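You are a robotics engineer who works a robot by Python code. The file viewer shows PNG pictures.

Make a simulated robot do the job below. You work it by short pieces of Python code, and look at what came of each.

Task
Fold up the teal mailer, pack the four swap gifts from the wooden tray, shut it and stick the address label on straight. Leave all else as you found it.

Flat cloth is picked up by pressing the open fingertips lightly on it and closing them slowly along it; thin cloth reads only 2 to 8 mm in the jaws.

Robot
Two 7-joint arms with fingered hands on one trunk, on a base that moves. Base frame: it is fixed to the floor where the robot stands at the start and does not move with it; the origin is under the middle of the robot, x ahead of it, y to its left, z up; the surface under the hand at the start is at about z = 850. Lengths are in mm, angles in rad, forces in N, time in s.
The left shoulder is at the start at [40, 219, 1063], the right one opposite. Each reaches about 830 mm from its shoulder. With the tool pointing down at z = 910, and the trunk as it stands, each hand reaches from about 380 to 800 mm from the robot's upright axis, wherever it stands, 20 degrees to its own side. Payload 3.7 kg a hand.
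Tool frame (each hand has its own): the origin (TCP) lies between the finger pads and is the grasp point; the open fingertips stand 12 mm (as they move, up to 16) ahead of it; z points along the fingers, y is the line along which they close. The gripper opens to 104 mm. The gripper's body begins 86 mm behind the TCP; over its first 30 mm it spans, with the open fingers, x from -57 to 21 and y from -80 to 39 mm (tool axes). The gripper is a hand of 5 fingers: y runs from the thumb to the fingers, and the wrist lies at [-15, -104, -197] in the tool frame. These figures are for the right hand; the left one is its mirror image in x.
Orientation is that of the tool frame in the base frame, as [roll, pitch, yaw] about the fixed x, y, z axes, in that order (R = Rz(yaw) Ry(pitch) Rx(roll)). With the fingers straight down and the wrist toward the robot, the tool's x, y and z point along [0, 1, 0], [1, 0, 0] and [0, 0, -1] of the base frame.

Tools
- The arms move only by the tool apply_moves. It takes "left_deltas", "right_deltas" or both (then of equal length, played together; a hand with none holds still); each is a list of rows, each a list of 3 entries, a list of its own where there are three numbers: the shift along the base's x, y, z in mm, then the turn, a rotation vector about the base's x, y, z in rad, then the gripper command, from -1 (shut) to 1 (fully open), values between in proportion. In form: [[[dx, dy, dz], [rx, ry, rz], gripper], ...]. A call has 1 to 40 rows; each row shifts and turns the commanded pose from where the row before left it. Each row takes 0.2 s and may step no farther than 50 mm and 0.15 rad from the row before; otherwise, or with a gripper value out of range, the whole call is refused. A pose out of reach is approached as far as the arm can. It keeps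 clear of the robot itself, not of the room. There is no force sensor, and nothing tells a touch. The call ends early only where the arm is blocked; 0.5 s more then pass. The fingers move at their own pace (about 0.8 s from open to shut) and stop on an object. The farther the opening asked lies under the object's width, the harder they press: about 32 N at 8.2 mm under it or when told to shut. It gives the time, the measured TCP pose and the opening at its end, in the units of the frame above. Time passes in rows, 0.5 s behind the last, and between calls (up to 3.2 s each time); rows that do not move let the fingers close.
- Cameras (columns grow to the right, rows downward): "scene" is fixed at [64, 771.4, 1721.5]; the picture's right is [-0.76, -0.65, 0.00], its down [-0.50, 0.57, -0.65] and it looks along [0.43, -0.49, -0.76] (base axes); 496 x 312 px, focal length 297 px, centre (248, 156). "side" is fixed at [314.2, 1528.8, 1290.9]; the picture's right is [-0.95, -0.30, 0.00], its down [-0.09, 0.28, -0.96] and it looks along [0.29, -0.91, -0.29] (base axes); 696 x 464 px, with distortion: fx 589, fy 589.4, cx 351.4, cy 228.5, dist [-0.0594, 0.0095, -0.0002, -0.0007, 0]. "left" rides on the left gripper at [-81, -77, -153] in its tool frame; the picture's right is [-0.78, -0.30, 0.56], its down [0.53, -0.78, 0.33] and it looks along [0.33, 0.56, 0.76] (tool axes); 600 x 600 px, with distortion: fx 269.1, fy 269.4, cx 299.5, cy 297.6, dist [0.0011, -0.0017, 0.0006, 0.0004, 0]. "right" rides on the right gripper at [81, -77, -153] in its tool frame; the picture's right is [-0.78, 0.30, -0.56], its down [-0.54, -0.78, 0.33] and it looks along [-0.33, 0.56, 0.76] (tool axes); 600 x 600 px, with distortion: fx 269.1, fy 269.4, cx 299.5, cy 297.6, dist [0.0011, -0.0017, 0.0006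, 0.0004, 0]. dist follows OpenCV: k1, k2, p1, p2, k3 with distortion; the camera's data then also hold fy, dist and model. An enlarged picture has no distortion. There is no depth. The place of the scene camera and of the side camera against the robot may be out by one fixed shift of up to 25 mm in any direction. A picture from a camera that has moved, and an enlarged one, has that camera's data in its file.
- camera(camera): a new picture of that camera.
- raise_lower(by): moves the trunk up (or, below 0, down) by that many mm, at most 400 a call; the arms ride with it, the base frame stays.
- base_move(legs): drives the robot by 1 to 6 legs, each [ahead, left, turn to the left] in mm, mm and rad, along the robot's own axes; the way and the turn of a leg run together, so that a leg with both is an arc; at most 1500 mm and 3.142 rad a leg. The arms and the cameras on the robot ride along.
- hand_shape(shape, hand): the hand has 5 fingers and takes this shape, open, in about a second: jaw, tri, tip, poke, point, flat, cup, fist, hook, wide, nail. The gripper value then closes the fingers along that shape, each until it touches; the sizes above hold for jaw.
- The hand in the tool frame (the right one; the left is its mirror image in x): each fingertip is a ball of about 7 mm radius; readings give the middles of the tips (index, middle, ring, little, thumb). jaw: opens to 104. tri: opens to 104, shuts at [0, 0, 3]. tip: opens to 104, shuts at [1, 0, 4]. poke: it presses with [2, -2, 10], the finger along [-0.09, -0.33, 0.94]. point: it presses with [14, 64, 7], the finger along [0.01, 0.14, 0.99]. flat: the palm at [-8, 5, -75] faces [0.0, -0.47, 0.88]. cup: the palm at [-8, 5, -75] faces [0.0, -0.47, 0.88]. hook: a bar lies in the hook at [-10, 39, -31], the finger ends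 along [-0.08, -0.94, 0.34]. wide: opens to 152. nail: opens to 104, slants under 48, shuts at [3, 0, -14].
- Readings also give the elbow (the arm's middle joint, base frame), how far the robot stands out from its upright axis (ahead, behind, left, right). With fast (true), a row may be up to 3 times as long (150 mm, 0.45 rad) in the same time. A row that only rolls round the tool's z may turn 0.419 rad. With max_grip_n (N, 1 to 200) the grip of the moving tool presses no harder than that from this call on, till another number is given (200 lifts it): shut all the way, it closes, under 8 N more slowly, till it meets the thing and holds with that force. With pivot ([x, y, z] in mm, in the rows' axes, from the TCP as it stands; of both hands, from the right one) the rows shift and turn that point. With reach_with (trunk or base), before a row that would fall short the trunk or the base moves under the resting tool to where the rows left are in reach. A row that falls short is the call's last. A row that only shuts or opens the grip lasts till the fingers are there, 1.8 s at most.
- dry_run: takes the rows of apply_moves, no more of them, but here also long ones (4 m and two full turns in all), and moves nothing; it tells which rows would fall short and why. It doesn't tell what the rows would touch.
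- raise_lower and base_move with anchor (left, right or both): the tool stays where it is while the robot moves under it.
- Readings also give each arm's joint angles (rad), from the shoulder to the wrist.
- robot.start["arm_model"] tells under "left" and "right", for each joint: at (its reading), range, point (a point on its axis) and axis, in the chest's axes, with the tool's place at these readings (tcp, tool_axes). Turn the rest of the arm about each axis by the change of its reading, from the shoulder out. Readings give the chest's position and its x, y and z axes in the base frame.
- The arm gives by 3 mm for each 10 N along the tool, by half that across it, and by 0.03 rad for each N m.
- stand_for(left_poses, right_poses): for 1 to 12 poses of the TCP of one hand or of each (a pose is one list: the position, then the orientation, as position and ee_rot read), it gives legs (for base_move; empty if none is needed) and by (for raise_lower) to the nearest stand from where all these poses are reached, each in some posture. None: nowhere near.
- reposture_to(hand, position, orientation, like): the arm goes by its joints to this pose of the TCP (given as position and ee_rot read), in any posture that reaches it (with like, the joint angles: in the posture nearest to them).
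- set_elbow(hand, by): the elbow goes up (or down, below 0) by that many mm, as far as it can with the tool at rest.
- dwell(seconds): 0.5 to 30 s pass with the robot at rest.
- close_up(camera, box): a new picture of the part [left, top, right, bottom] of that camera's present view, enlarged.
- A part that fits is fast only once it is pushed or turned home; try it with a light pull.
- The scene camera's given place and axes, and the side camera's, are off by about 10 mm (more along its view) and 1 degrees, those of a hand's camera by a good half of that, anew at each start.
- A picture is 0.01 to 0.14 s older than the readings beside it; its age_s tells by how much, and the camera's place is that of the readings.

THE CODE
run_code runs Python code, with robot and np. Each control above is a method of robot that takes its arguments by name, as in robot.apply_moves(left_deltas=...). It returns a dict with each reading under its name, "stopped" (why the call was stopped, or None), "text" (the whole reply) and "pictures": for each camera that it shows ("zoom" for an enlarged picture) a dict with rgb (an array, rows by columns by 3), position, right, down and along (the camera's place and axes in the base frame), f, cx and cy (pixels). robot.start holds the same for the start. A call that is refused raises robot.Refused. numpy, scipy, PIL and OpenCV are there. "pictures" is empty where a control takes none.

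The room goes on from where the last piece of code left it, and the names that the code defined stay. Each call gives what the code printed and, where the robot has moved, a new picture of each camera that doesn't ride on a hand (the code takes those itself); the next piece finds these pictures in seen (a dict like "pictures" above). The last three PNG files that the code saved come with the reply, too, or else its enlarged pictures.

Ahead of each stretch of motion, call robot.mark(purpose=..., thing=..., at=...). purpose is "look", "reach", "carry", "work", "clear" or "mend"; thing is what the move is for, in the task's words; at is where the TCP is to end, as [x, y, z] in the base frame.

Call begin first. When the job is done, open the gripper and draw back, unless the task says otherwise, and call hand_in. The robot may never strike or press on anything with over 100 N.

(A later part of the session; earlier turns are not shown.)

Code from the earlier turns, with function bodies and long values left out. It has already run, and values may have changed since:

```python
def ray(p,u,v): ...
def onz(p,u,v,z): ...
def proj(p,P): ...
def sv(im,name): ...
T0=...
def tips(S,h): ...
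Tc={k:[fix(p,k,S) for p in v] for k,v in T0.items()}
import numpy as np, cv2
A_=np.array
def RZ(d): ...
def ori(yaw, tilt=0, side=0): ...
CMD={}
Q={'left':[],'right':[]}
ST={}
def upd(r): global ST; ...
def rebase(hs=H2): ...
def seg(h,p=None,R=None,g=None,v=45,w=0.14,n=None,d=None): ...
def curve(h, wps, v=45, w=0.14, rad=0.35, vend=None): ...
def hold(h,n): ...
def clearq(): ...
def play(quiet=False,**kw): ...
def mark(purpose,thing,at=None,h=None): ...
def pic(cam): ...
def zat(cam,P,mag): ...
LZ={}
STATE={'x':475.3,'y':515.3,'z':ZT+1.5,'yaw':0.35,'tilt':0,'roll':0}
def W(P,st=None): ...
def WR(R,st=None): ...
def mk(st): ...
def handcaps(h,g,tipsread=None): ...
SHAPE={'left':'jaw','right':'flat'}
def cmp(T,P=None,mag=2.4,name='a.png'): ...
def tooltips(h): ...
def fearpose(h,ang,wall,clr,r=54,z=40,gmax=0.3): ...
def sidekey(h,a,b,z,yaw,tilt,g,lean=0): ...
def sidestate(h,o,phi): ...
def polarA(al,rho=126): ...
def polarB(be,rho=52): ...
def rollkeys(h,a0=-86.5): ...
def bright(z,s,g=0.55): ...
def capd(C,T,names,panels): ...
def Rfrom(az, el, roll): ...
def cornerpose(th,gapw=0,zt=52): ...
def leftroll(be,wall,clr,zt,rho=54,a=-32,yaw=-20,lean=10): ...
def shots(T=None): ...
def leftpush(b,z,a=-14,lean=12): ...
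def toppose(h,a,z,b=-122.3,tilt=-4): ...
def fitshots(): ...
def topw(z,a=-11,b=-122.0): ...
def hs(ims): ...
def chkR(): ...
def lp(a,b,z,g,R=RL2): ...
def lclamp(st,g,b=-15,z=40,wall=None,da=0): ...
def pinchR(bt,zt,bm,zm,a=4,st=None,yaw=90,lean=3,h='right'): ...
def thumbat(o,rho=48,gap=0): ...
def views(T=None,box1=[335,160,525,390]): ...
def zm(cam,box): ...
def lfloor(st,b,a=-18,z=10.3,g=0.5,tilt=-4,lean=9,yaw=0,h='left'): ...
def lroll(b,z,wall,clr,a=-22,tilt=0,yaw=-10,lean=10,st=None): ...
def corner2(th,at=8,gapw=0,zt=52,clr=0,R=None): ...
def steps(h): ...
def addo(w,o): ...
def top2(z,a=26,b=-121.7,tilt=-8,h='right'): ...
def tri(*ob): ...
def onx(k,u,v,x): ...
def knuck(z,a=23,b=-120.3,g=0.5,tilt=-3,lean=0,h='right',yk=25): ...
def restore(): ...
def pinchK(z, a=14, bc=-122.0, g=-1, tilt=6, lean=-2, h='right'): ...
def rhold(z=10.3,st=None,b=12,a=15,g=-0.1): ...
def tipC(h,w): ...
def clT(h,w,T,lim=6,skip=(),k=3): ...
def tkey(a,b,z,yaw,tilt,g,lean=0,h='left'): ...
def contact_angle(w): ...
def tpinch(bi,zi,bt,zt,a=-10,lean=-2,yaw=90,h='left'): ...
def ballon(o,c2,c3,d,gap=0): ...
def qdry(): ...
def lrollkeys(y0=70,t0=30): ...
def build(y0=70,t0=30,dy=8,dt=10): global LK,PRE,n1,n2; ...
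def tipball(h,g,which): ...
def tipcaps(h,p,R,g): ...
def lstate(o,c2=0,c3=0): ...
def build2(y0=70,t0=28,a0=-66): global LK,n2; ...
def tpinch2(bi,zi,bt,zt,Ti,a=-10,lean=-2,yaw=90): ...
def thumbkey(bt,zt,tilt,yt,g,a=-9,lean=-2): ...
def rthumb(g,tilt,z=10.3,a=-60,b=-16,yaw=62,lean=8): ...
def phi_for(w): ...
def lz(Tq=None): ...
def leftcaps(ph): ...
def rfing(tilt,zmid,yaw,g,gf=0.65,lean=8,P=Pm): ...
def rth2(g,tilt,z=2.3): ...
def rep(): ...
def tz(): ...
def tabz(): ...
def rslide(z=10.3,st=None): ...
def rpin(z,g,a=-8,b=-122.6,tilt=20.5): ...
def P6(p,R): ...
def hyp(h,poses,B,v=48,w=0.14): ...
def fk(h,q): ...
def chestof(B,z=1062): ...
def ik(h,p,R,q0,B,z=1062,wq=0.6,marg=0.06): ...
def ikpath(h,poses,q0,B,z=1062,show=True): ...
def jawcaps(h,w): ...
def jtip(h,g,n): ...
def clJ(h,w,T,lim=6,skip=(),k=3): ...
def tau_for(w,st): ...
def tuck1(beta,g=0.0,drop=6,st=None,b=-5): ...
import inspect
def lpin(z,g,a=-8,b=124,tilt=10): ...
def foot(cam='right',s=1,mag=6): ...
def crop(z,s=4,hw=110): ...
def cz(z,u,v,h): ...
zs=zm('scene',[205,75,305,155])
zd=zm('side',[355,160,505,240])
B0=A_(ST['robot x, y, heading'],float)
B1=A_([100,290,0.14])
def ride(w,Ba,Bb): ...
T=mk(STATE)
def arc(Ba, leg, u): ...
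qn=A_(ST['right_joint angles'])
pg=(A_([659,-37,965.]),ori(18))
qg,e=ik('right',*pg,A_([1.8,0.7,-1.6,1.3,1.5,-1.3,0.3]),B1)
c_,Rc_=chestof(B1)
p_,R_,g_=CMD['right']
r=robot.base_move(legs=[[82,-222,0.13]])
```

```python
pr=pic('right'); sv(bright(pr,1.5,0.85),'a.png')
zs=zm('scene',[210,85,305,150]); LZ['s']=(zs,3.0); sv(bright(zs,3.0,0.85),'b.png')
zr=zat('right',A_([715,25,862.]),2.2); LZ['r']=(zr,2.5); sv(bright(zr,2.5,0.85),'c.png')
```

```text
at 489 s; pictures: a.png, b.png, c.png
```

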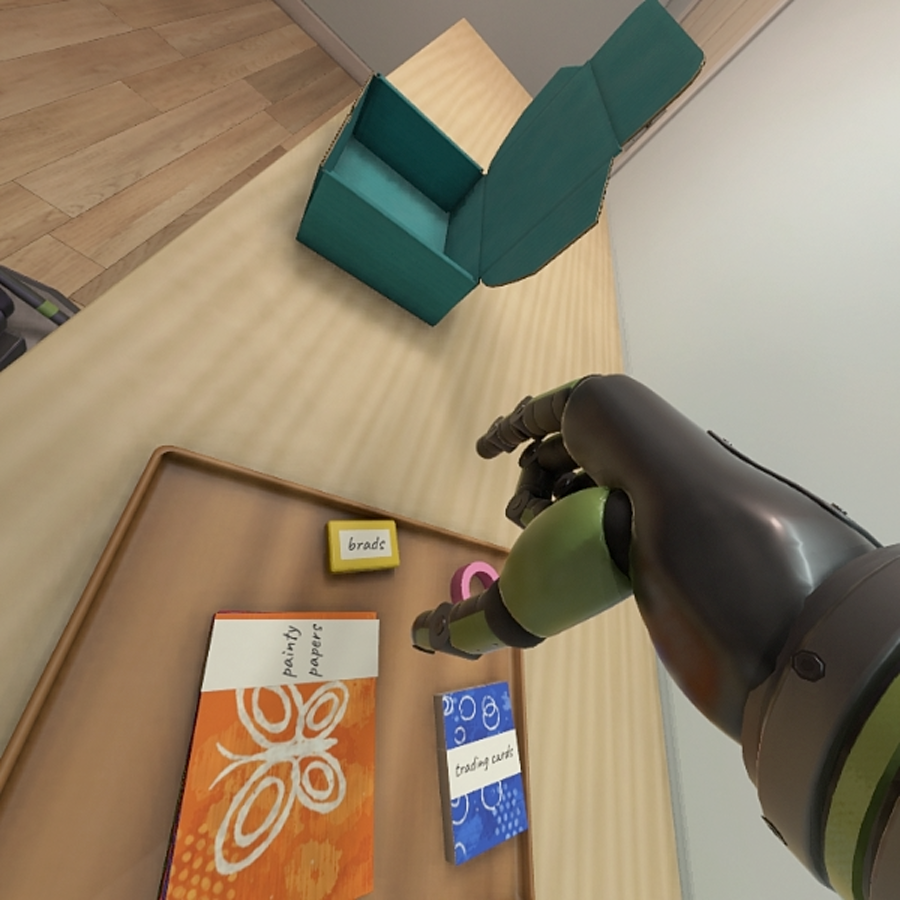

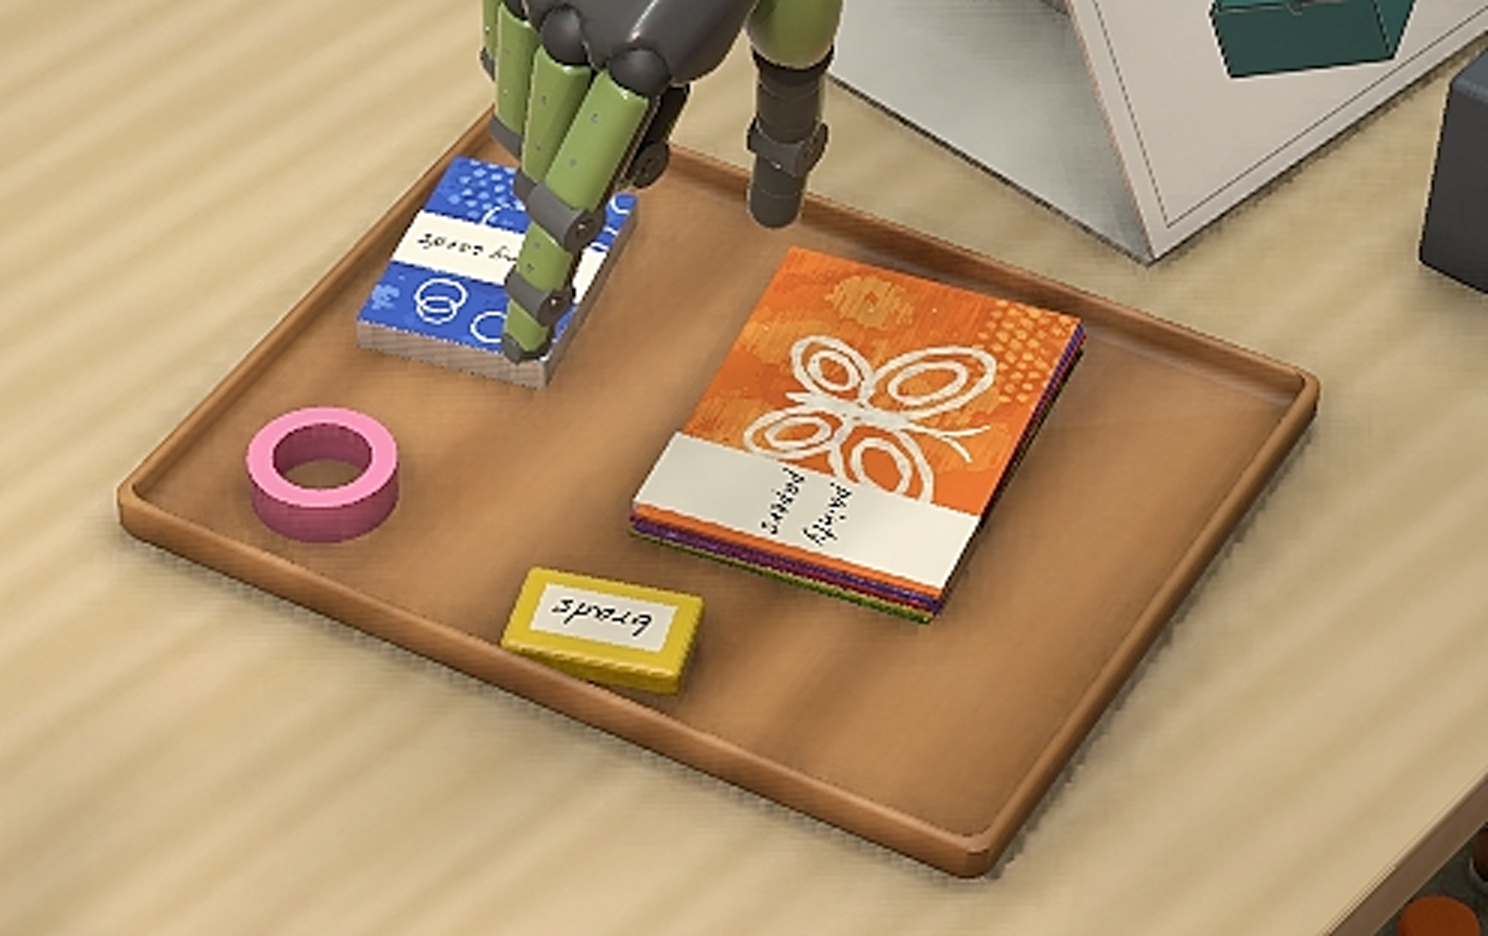

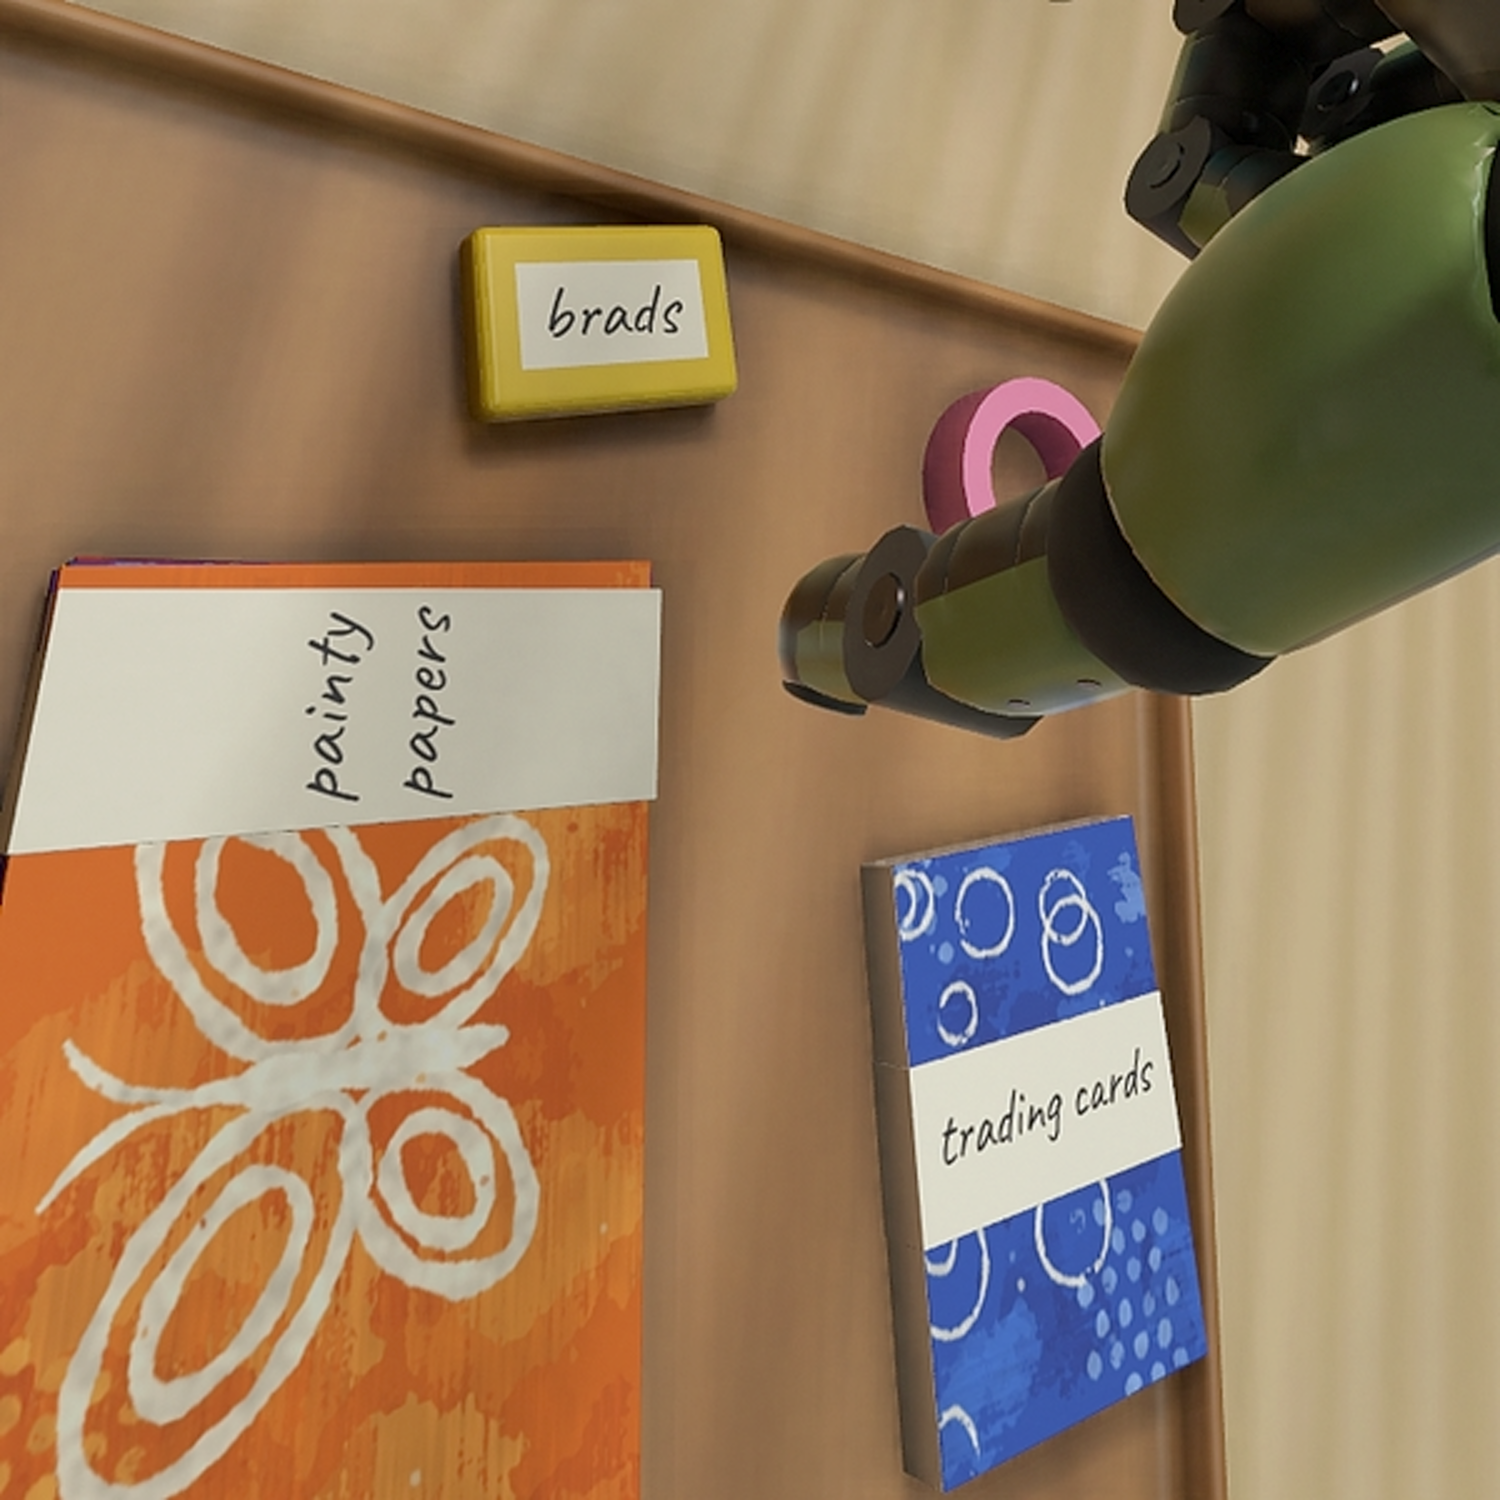

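```python
LZ['rf']=(pr,1.5)
def oz(k,u,v,z): p,s=LZ[k]; return onz(p,(u+.5)/s-.5,(v+.5)/s-.5,z)
def t2(*ob):
    Aa=np.zeros((3,3)); bb=np.zeros(3); rs=[]
    for k,u,v in ob:
        p,s=LZ[k]; O,d=ray(p,(u+.5)/s-.5,(v+.5)/s-.5); M=np.eye(3)-np.outer(d,d); Aa+=M; bb+=M@O; rs.append((O,d))
    P=np.linalg.solve(Aa,bb); return P.round(1),round(float(max(np.linalg.norm(np.cross(P-O,d)) for O,d in rs)),1)
for nm,s_,r_ in (('P3',(940,598),('r',65,566)),('P4',(633,513),('r',651,562)),('P1',(792,246),('rf',373,891)),
  ('C1',(545,361),('r',893,866)),('C2',(358,321),('r',1129,815)),('C3',(455,157),('r',1208,1357)),('C4',(637,195),('r',944,1492)),('C1b',(545,390),('r',862,864)),
  ('B1',(679,677),('r',470,228)),('B2',(500,645),('r',720,226)),('B3',(532,568),('r',737,390)),('B4',(706,595),('r',487,418)),('T',(975,850),('rf',162,446))):
    print(nm,t2(('s',*s_),r_),'scene',oz('s',*s_,867)[:2].round(1),'right',oz(*r_,867)[:2].round(1))
print('P2',oz('s',1083,318,867),'tape',oz('s',323,455,869),oz('s',247,455,869),oz('s',399,455,869))
print('rim',[oz('s',*q,868).round(0) for q in ((118,490),(975,850),(1320,378),(490,112))])
print('rim r',[oz('r',*q,868).round(0) for q in ((100,20),(1100,322),(1180,720),(1212,1480))])
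```

```text
P3 (array([589.6,  16.9, 864.9]), 0.3) scene [588.1  18.6] right [589.7  16.7]
P4 (array([682.7,  48.3, 865.4]), 0.1) scene [681.7  49.7] right [681.8  47.9]
P1 (array([726.5, -82.6, 865.7]), 0.2) scene [725.2 -81.1] right [726.  -82.2]
C1 (array([748.5,  13.6, 866.6]), 0.1) scene [748.3  13.8] right [748.   13.5]
C2 (array([807.5,  36.6, 865.6]), 0.2) scene [806.1  37.9] right [806.4  36.3]
C3 (array([840.8, -46.7, 865. ]), 0.4) scene [838.6 -44.5] right [839.2 -46.6]
C4 (array([780.5, -69. , 866.4]), 0.0) scene [780.1 -68.5] right [780.  -68.9]
C1b (array([748.8,  13.7, 855.1]), 0.3) scene [739.2  24.3] right [741.   12.2]
B1 (array([627. ,  92.7, 864.1]), 0.4) scene [625.6  95. ] right [625.9  91.3]
B2 (array([676.2, 116.9, 864.1]), 0.0) scene [674.2 119.1] right [674.9 115.4]
B3 (array([690.8,  85.8, 864.2]), 0.1) scene [688.9  88. ] right [689.3  84.6]
B4 (array([643.2,  61.1, 864.6]), 0.1) scene [641.8  63.1] right [642.3  60.3]
T (array([518.4,  91.1, 863.9]), 1.0) scene [517.6  94. ] right [518.   89.2]
P2 [ 632.47 -113.43  867.  ] tape [769.39  93.33 869.  ] [787.07 108.53 869.  ] [751.72  78.13 869.  ]
rim [array([807., 145., 868.]), array([517.,  95., 868.]), array([ 558., -137.,  868.]), array([845., -69., 868.])]
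rim r [array([552.,  96., 868.]), array([780., 139., 868.]), array([818.,  58., 868.]), array([841., -63., 868.])]
at 489 s; pictures: none, as the robot has not moved
```

```python
B1=A_(ST['robot x, y, heading'],float); ZC=ST['chest position'][2]
print('stand',oz('s',1153,262,850).round(0),oz('s',832,72,850).round(0),oz('s',1488,20,850).round(0))
def U(yaw): return A_([np.cos(np.radians(yaw)),np.sin(np.radians(yaw)),0])
G={'papers':(A_([658,-32.9,0]),18.6,4),'cards':(A_([794.3,-16.4,0]),-69,2),'tape':(A_([769.4,93.3,0]),-35,2.5),'brads':(A_([659.3,89.1,0]),26.8,-4)}
def gp(n,z): c,y,dx=G[n]; return c+U(y+90)*dx+A_([0,0,z]),ori(y)
def bpz(a,b,z,yaw=0,tilt=0): return W([a,b,z]),WR(ori(yaw,tilt))
qn=A_(ST['right_joint angles'])
qg,e=ik('right',*gp('papers',950),A_([1.8,1.1,-1.6,1.5,1.5,-1.3,0.3]),B1,ZC); print(qg.round(2),e)
c_,Rc_=chestof(B1,ZC)
for u in np.linspace(0,1,9):
    p,R,pts=fk('right',qn+(qg-qn)*u); print(round(u,2),(c_+Rc_@p).round(0),'elb',(c_+Rc_@pts[3]).round(0),'wr',(c_+Rc_@pts[5]).round(0))
path=[gp('papers',865),gp('papers',960),(A_([585,250,975.]),ori(12)),bpz(-2,-32,115),bpz(-2,-32,14),bpz(-2,-32,115),(A_([600,250,975.]),ori(-20)),gp('cards',930),gp('cards',865),gp('cards',940),(A_([600,250,975.]),ori(-20)),bpz(0,72,115),bpz(0,72,14),bpz(0,72,115),(A_([600,250,975.]),ori(-15)),gp('tape',930),gp('tape',866),(A_([600,250,975.]),ori(-15)),bpz(0,-60,100,-15),(A_([600,250,975.]),ori(10)),gp('brads',865)]
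ikpath('right',path,qg,B1,ZC)
```

```text
stand [ 643. -169.  850.] [ 787. -180.  850.] [ 632. -353.  850.]
[ 1.74  1.31 -1.52  1.72  1.5  -1.15  0.25] 0.000689160689591072
0.0 [656.  63. 992.] elb [ 377. -151. 1152.] wr [ 656.  -63. 1177.]
0.12 [ 695.  115. 1041.] elb [ 371. -160. 1141.] wr [ 648.  -63. 1168.]
0.25 [ 735.  128. 1099.] elb [ 365. -168. 1131.] wr [ 638.  -64. 1160.]
0.38 [ 774.  103. 1140.] elb [ 358. -176. 1121.] wr [ 628.  -65. 1155.]
0.5 [ 803.   57. 1146.] elb [ 349. -183. 1112.] wr [ 616.  -67. 1151.]
0.62 [ 811.    9. 1114.] elb [ 340. -191. 1104.] wr [ 604.  -69. 1148.]
0.75 [ 790.  -23. 1058.] elb [ 330. -198. 1097.] wr [ 591.  -72. 1147.]
0.88 [737. -34. 996.] elb [ 320. -204. 1090.] wr [ 577.  -74. 1147.]
1.0 [657. -29. 950.] elb [ 309. -210. 1085.] wr [ 563.  -77. 1147.]
[657. -29. 865.] [ 1.53  1.34 -1.54  1.76  1.39 -0.94  0.28] 0.0
[657. -29. 960.] [ 1.69  1.31 -1.42  1.72  1.49 -1.2   0.24] 0.0
[585. 250. 975.] [ 1.89  0.69 -1.59  2.02  1.26 -1.44  1.29] 0.0
[564. 447. 964.] [ 1.95  0.03 -1.69  1.58  1.31 -1.44  1.57] 0.0
[564. 447. 864.] [ 1.75  0.02 -1.78  1.63  1.09 -1.39  1.69] 0.0
[564. 447. 964.] [ 1.96  0.03 -1.7   1.58  1.32 -1.43  1.57] 0.0
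[600. 250. 975.] [ 2.14  0.45 -1.9   1.87  1.41 -1.54  1.84] 0.0
[796. -16. 930.] [ 1.81  0.5  -1.92  0.81  1.23 -1.58  1.61] 0.0
[796. -16. 865.] [ 1.67  0.52 -1.84  0.84  1.13 -1.52  1.68] 0.0
[796. -16. 940.] [ 1.8   0.5  -1.85  0.8   1.18 -1.61  1.59] 0.0
[600. 250. 975.] [ 2.11  0.46 -1.87  1.87  1.4  -1.56  1.84] 0.0
[551. 550. 964.] [ 1.92 -0.31 -1.66  1.15  1.31 -1.46  1.48] 0.0
[551. 550. 864.] [ 1.63 -0.3  -1.67  1.21  1.02 -1.46  1.57] 0.0
[551. 550. 964.] [ 1.87 -0.31 -1.61  1.15  1.25 -1.5   1.47] 0.0
[600. 250. 975.] [ 2.1   0.5  -1.85  1.9   1.37 -1.53  1.76] 0.0
[771.  95. 930.] [ 1.84  0.6  -1.84  1.28  1.18 -1.43  1.45] 0.0
[771.  95. 866.] [ 1.68  0.61 -1.78  1.3   1.05 -1.39  1.51] 0.0
[600. 250. 975.] [ 2.08  0.5  -1.83  1.9   1.36 -1.54  1.76] 0.0
[570. 419. 950.] [ 2.02  0.01 -1.81  1.59  1.39 -1.48  1.82] 0.0
[600. 250. 975.] [ 2.02  0.66 -1.75  1.96  1.31 -1.33  1.32] 0.0
[661.  86. 865.] [ 1.66  1.12 -1.7   1.82  1.32 -0.92  0.46] 0.0
at 489 s; pictures: none, as the robot has not moved
```

```python
p_,R_=gp('papers',945)
robot.mark(purpose='reach',thing='painty papers (swap gift)',at=gp('papers',866)[0].tolist())
r=robot.reposture_to(hand='right',position=p_.tolist(),orientation=P6(p_,R_)[3:],like=qg.tolist()); upd(r); print(r['stopped'],r['right_position'],r['right_joint angles'])
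r=robot.hand_shape(shape='wide',hand='right'); upd(r); SHAPE['right']='jaw'; rebase(('right',)); CMD['right']=(p_,R_,1.0)
print(r['right_position'],r['right_gripper_width'],r['right_fingertips'],r['right_joint angles'])
pr=pic('right'); LZ['rf']=(pr,1.5); sv(bright(pr,1.5,0.85),'a.png')
zr=zat('right',A_([658,-33,865.]),2.2); LZ['r']=(zr,2); im=bright(zr,2,0.85)
import cv2
def dots(z,s,im,Ps,col=(0,255,255)):
    im=np.ascontiguousarray(im)
    for P in Ps:
        u,v=proj(z,A_(P,float))[:2]; cv2.circle(im,(int((u+.5)*s),int((v+.5)*s)),4,col,1)
    return im
PC=[(589.6,16.9,865.3),(682.7,48.3,865.3),(726.5,-82.6,865.3),(633.4,-114,865.3)]
sv(dots(zr,2,im,PC),'b.png')
```

```text
None [655.2, -29.6, 944.8] [1.744, 1.335, -1.515, 1.73, 1.501, -1.155, 0.237]
[656.7, -29.4, 945.2] 152.1 [[6.1, 81.8, -14.2], [-10.5, 81.0, -12.2], [-28.9, 77.5, -12.8], [-46.1, 69.7, -29.3], [0.2, -82.0, -15.4]] [1.744, 1.332, -1.517, 1.728, 1.501, -1.155, 0.239]
Traceback (most recent call last):
  File "code305", line 15, in <module>
    sv(dots(zr,2,im,PC),'b.png')
       ~~~~^^^^^^^^^^^^
  File "code305", line 12, in dots
    u,v=proj(z,A_(P,float))[:2]; cv2.circle(im,(int((u+.5)*s),int((v+.5)*s)),4,col,1)
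    ^^^
ValueError: not enough values to unpack (expected 2, got 1)
at 494 s; pictures: scene, side, a.png
```

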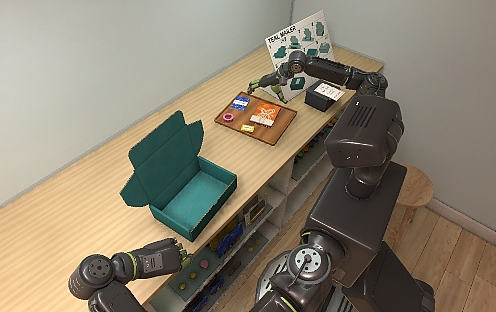

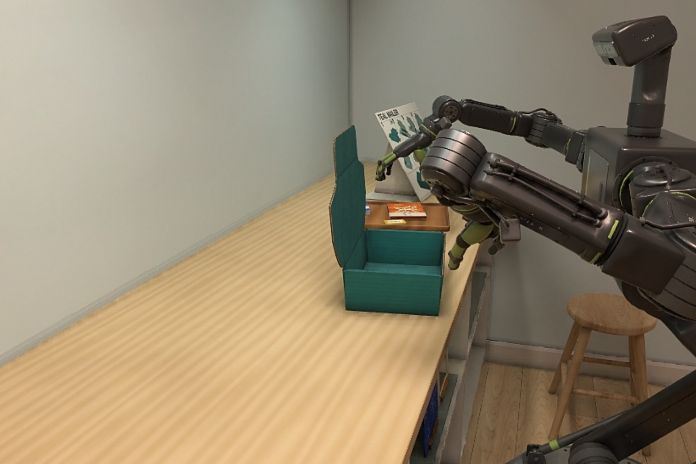

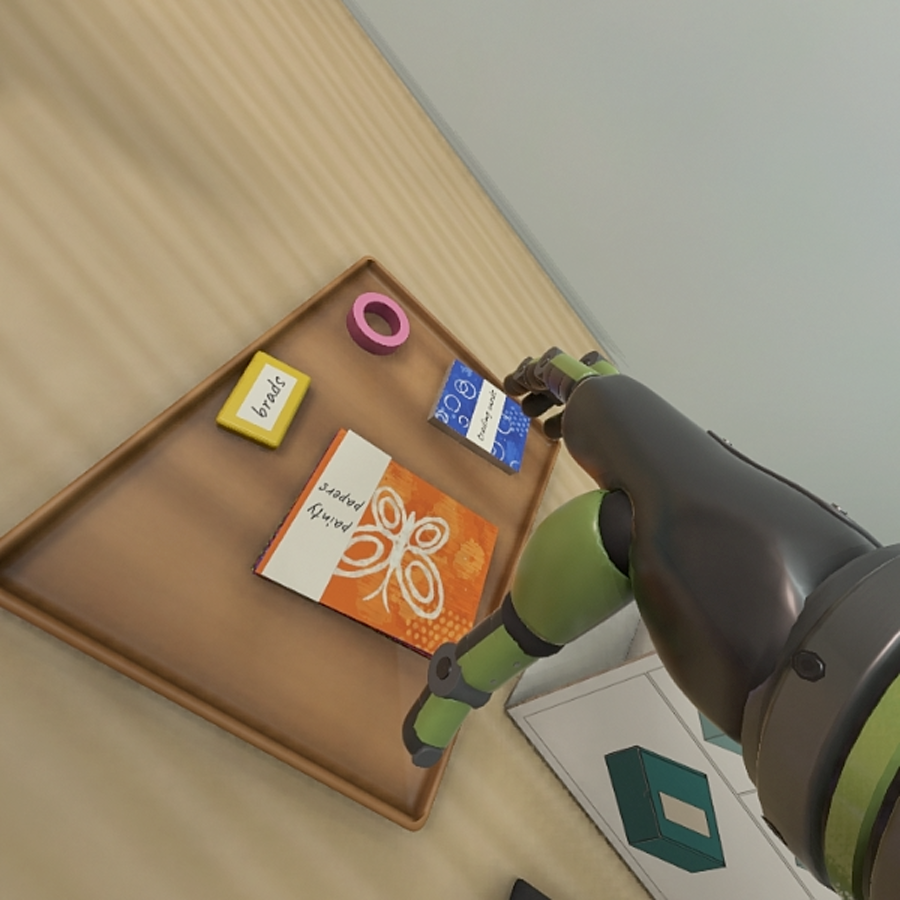

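```python
def dots(z,s,im,Ps,col=(0,255,255)):
    im=np.ascontiguousarray(im)
    for P in Ps:
        u,v=np.ravel(proj(z,A_(P,float)))[:2]; cv2.circle(im,(int((u+.5)*s),int((v+.5)*s)),4,col,1)
    return im
zr=zat('right',A_([690,10,865.]),2.2); LZ['r']=(zr,2.4); im=bright(zr,2.4,0.85)
ALL=PC+[(748.5,13.6,866),(807.5,36.6,866),(840.8,-46.7,866),(780.5,-69,866),(748.5,13.6,854),(627,92.7,864),(676.2,116.9,864),(690.8,85.8,864),(643.2,61.1,864),(769.4,93.3,869),(589.6,16.9,854)]
sv(dots(zr,2.4,im,ALL),'b.png')
```

```text
at 494 s; pictures: b.png
```

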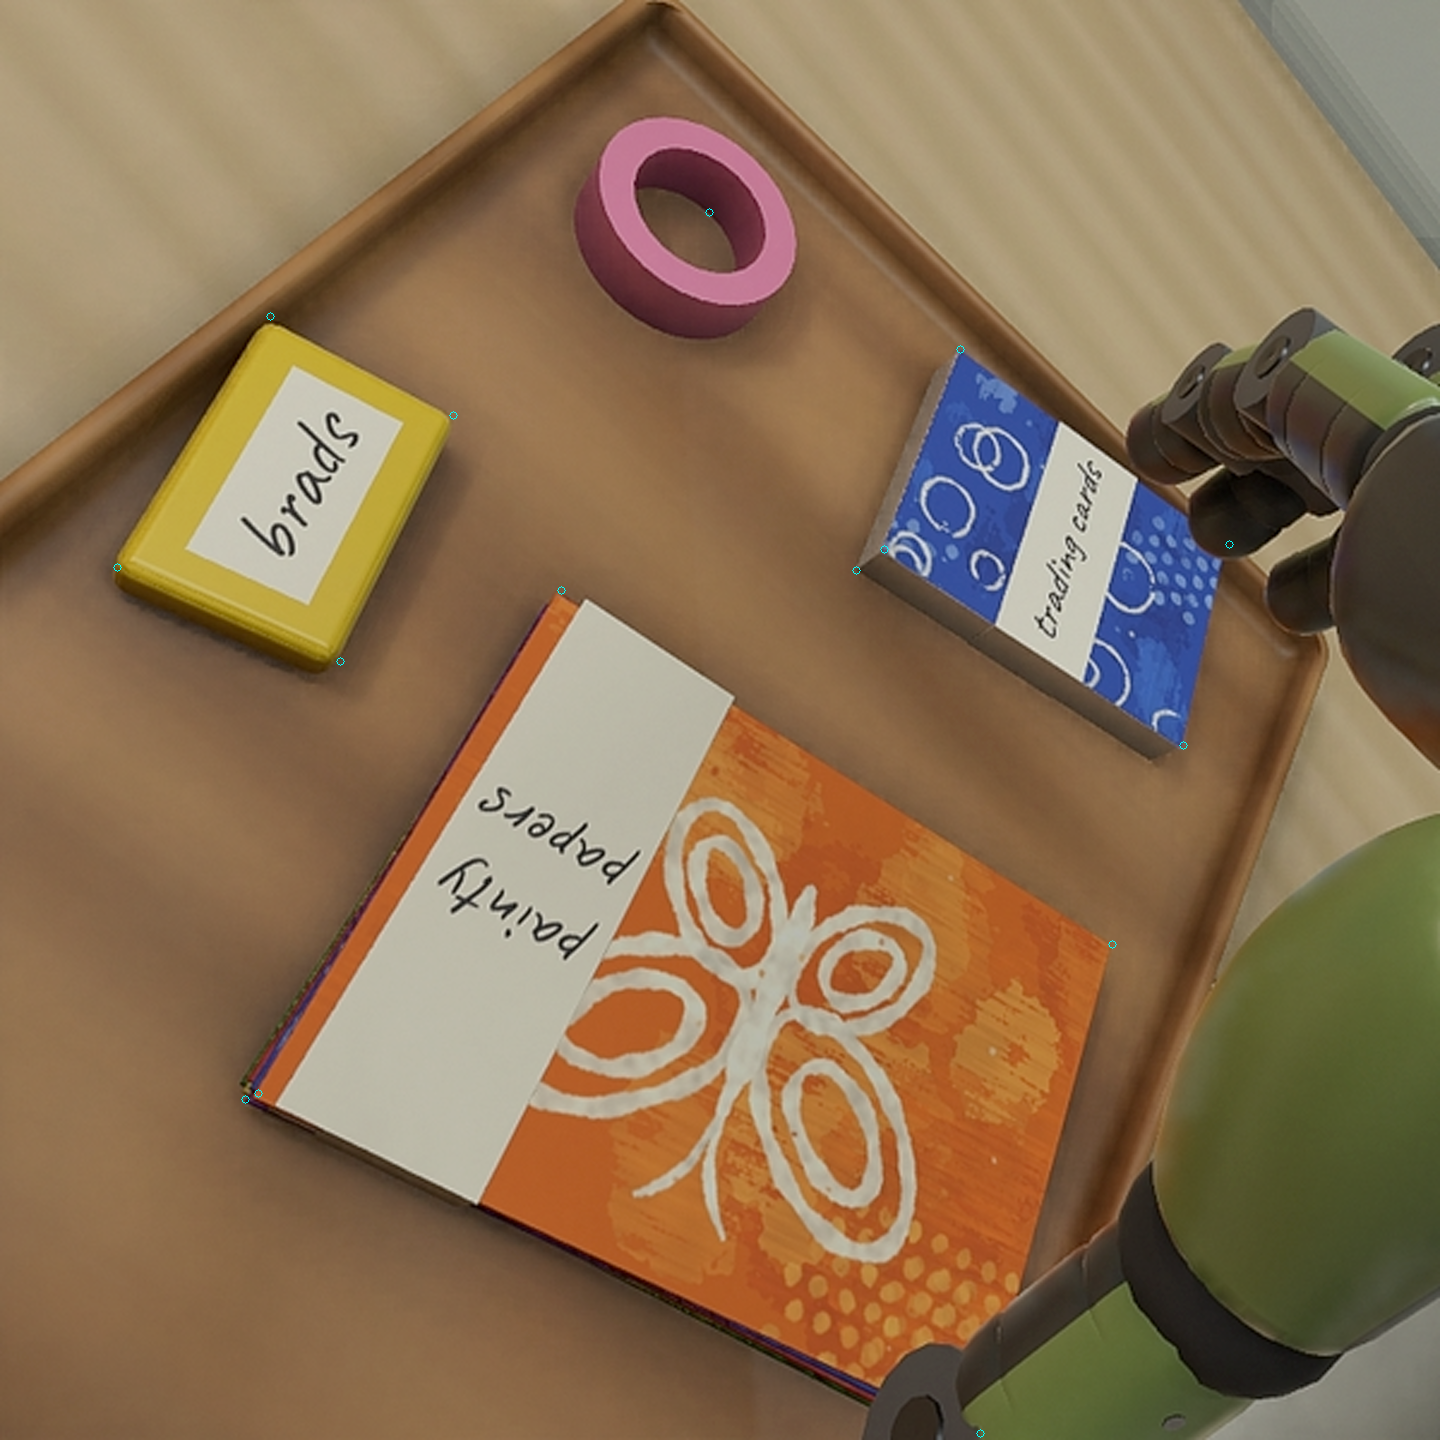

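```python
print('tape',t2(('s',323,455),('r',698,210)),oz('r',698,210,868))
print('rim',[oz('r',*q,864).round(0) for q in ((60,470),(560,85),(760,125),(1000,340),(1290,735),(1190,1000))])
def gw(w): return 2*w/152-1
pP=gp('papers',865.3)[0]; RP=ori(18.6,1)
clearq(); curve('right',[(pP+A_([0,0,40]),RP,gw(122)),(pP,RP,gw(114))],v=30,vend=10)
print(len(Q['right']),steps('right'),qdry())
mark('reach','painty papers (swap gift)',h='right'); play(max_grip_n=15); print(ST['right_fingertips'],tips(ST,'right').round(1))
clearq(); seg('right',g=gw(86),n=1); hold('right',1); play(); print(ST['right_fingertips'],tips(ST,'right').round(1))
zr=zat('right',A_([658,-33,865.]),1.8); sv(bright(zr,1.8,0.8),'a.png'); zd=zm('side',[360,170,470,240]); sv(bright(zd,1.8,0.8),'b.png')
```

```text
tape (array([767.6,  94.6, 869.9]), 0.8) [768.26  95.06 868.  ]
rim [array([631., 110., 864.]), array([764., 133., 864.]), array([805., 106., 864.]), array([823.,  32., 864.]), array([815., -92., 864.]), array([ 734., -106.,  864.])]
4 (np.float64(25.693004185576115), np.float64(0.011295403470201176)) every row is in reach
l at [ 394.8  685.9 1002. ] off [-2.  -1.1 -0.1] [-0.1 -0.1 -0.1] w 62.5 q [ 1.32  1.39 -0.94  1.61  2.5  -1.91 -2.02] elb [138.6, 827.4, 1056.7]
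r at [655.6 -29.  865.7] off [-1.1  0.1  0.4] [ 0.  -0.1 -0.1] w 113.8 q [ 1.57  1.37 -1.57  1.78  1.4  -0.92  0.28] elb [299.1, -211.4, 1061.9]
t 496.1 stopped None chest [103.7, 291.1, 1062.7]
[[6.1, 64.4, 0.3], [-10.8, 64.0, 1.0], [-27.0, 65.0, -3.3], [-43.2, 62.2, -23.1], [-0.4, -63.8, -0.8]] [[714.7  -2.8 866.7]
 [719.7 -19.  866. ]
 [725.7 -34.1 870.3]
 [727.8 -50.4 890. ]
 [595.2 -49.6 865.2]]
l at [ 394.5  686.  1002.1] off [-2.3 -1.   0. ] [-0.1 -0.1 -0.1] w 62.5 q [ 1.32  1.39 -0.94  1.61  2.5  -1.91 -2.02] elb [138.6, 827.4, 1056.7]
r at [655.6 -28.6 867.8] off [-1.1  0.5  2.5] [ 0.  -0.1 -0.1] w 91.5 q [ 1.57  1.37 -1.57  1.78  1.4  -0.93  0.28] elb [298.0, -212.0, 1063.7]
t 497.3 stopped None chest [103.3, 291.2, 1062.8]
[[6.5, 53.7, 4.0], [-11.1, 53.1, 4.1], [-26.7, 53.7, 0.3], [-42.8, 49.1, -15.6], [0.1, -58.0, 2.6]] [[704.5  -5.4 864.9]
 [709.5 -22.3 864.7]
 [715.  -36.9 868.6]
 [715.4 -53.7 884.4]
 [600.6 -46.9 864.1]]
at 497 s; pictures: scene, side, a.png, b.png
```

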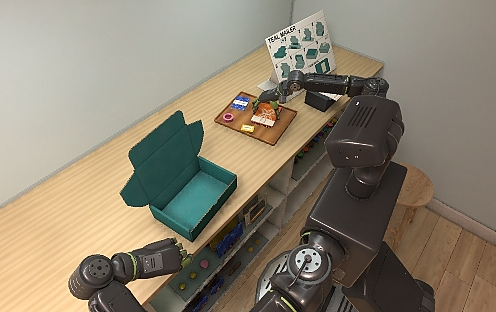

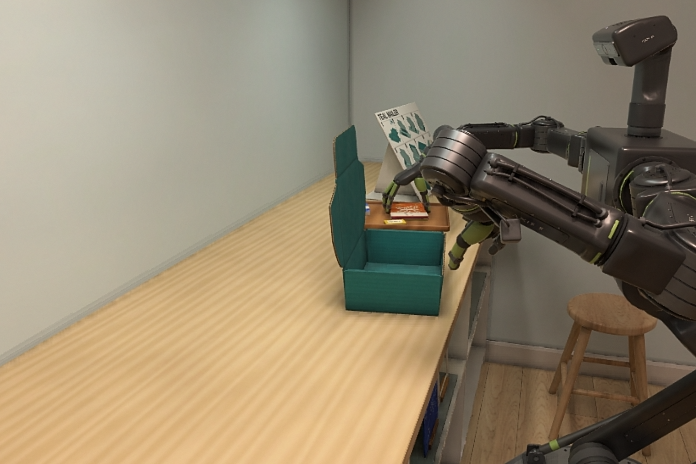

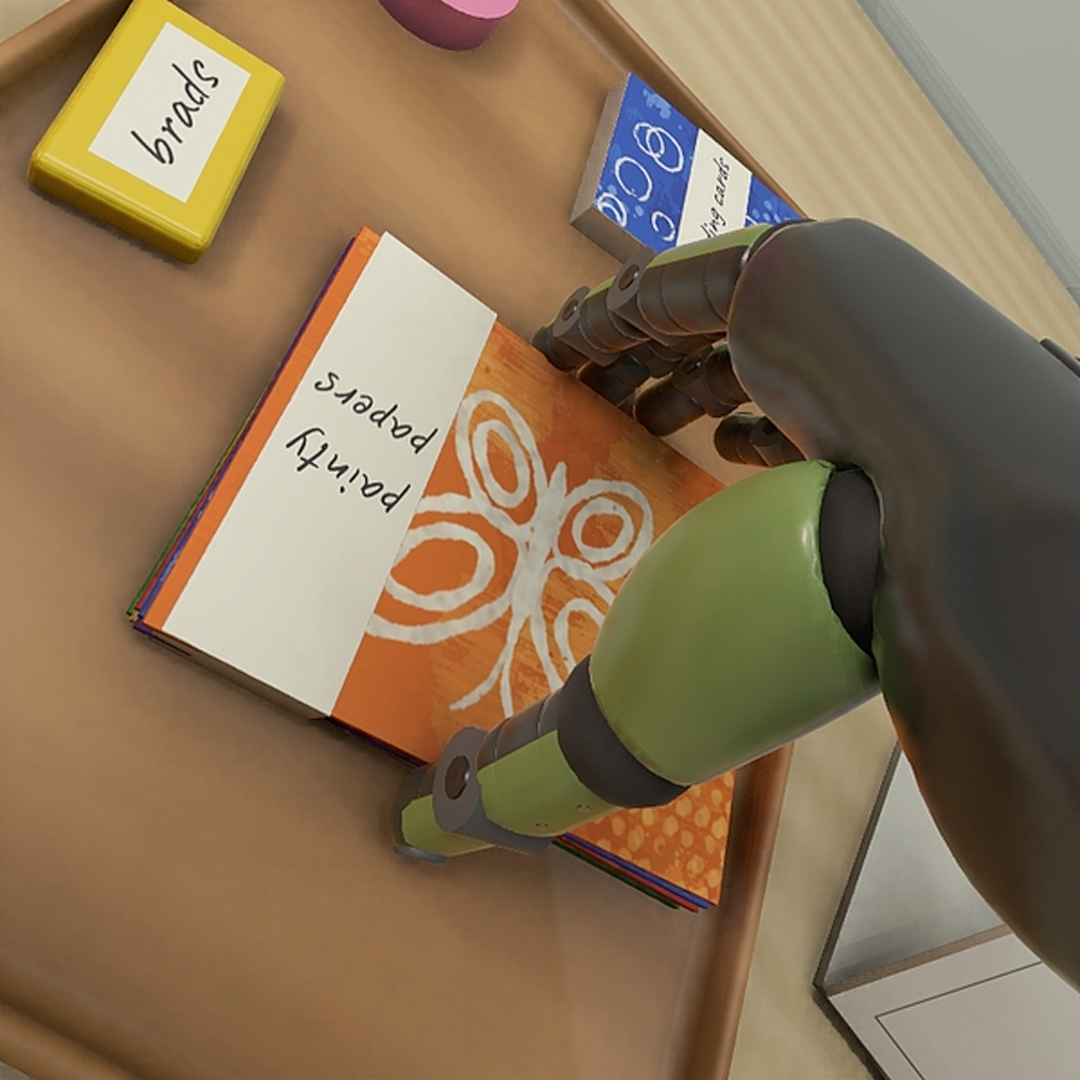

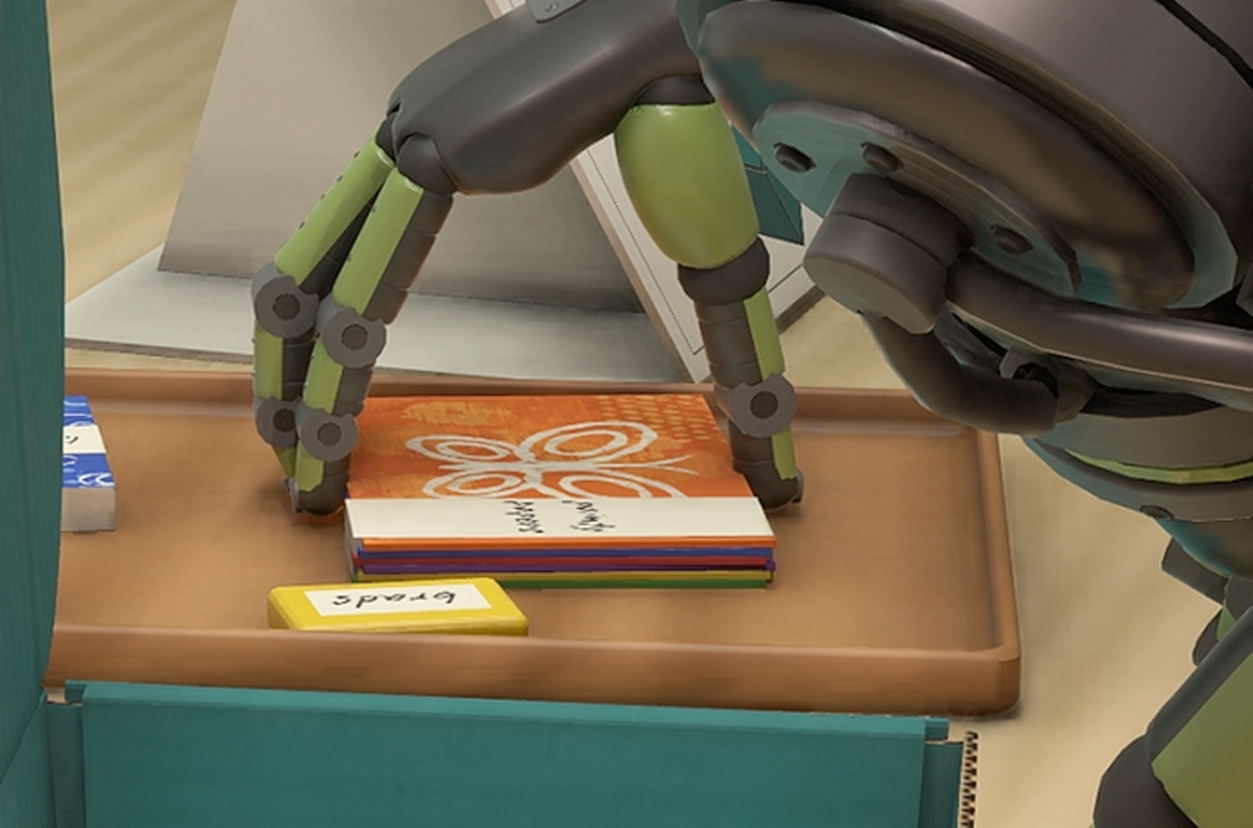

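```python
clearq(); seg('right',pP+A_([0,0,8]),n=1); seg('right',pP+A_([0,0,20]),n=1); seg('right',pP+A_([-3,6,45]),n=1)
mark('carry','painty papers (swap gift)',at=W([0,-32,15]).tolist()); play(); print(ST['right_fingertips'])
zr=zat('right',A_([655,-27,910.]),1.6); LZ['r']=(zr,1.8); sv(bright(zr,1.8,0.8),'a.png'); zd=zm('side',[360,170,470,240]); LZ['d']=(zd,1.8); sv(bright(zd,1.8,0.8),'b.png')
```

```text
l at [ 394.6  686.2 1002. ] off [-2.2 -0.8 -0.1] [-0.1 -0.1 -0.1] w 62.5 q [ 1.32  1.39 -0.94  1.61  2.5  -1.91 -2.02] elb [138.6, 827.4, 1056.7]
r at [651.2 -22.9 910.8] off [-2.5  0.2  0.5] [ 0.1 -0.2 -0.1] w 91.6 q [ 1.64  1.37 -1.51  1.79  1.44 -1.05  0.28] elb [295.9, -207.8, 1071.6]
t 498.3 stopped None chest [103.5, 291.3, 1062.7]
[[6.5, 53.7, 4.0], [-11.1, 53.1, 4.1], [-26.7, 53.7, 0.3], [-42.8, 49.1, -15.6], [0.1, -56.7, 1.9]]
at 498 s; pictures: scene, side, a.png, b.png
```

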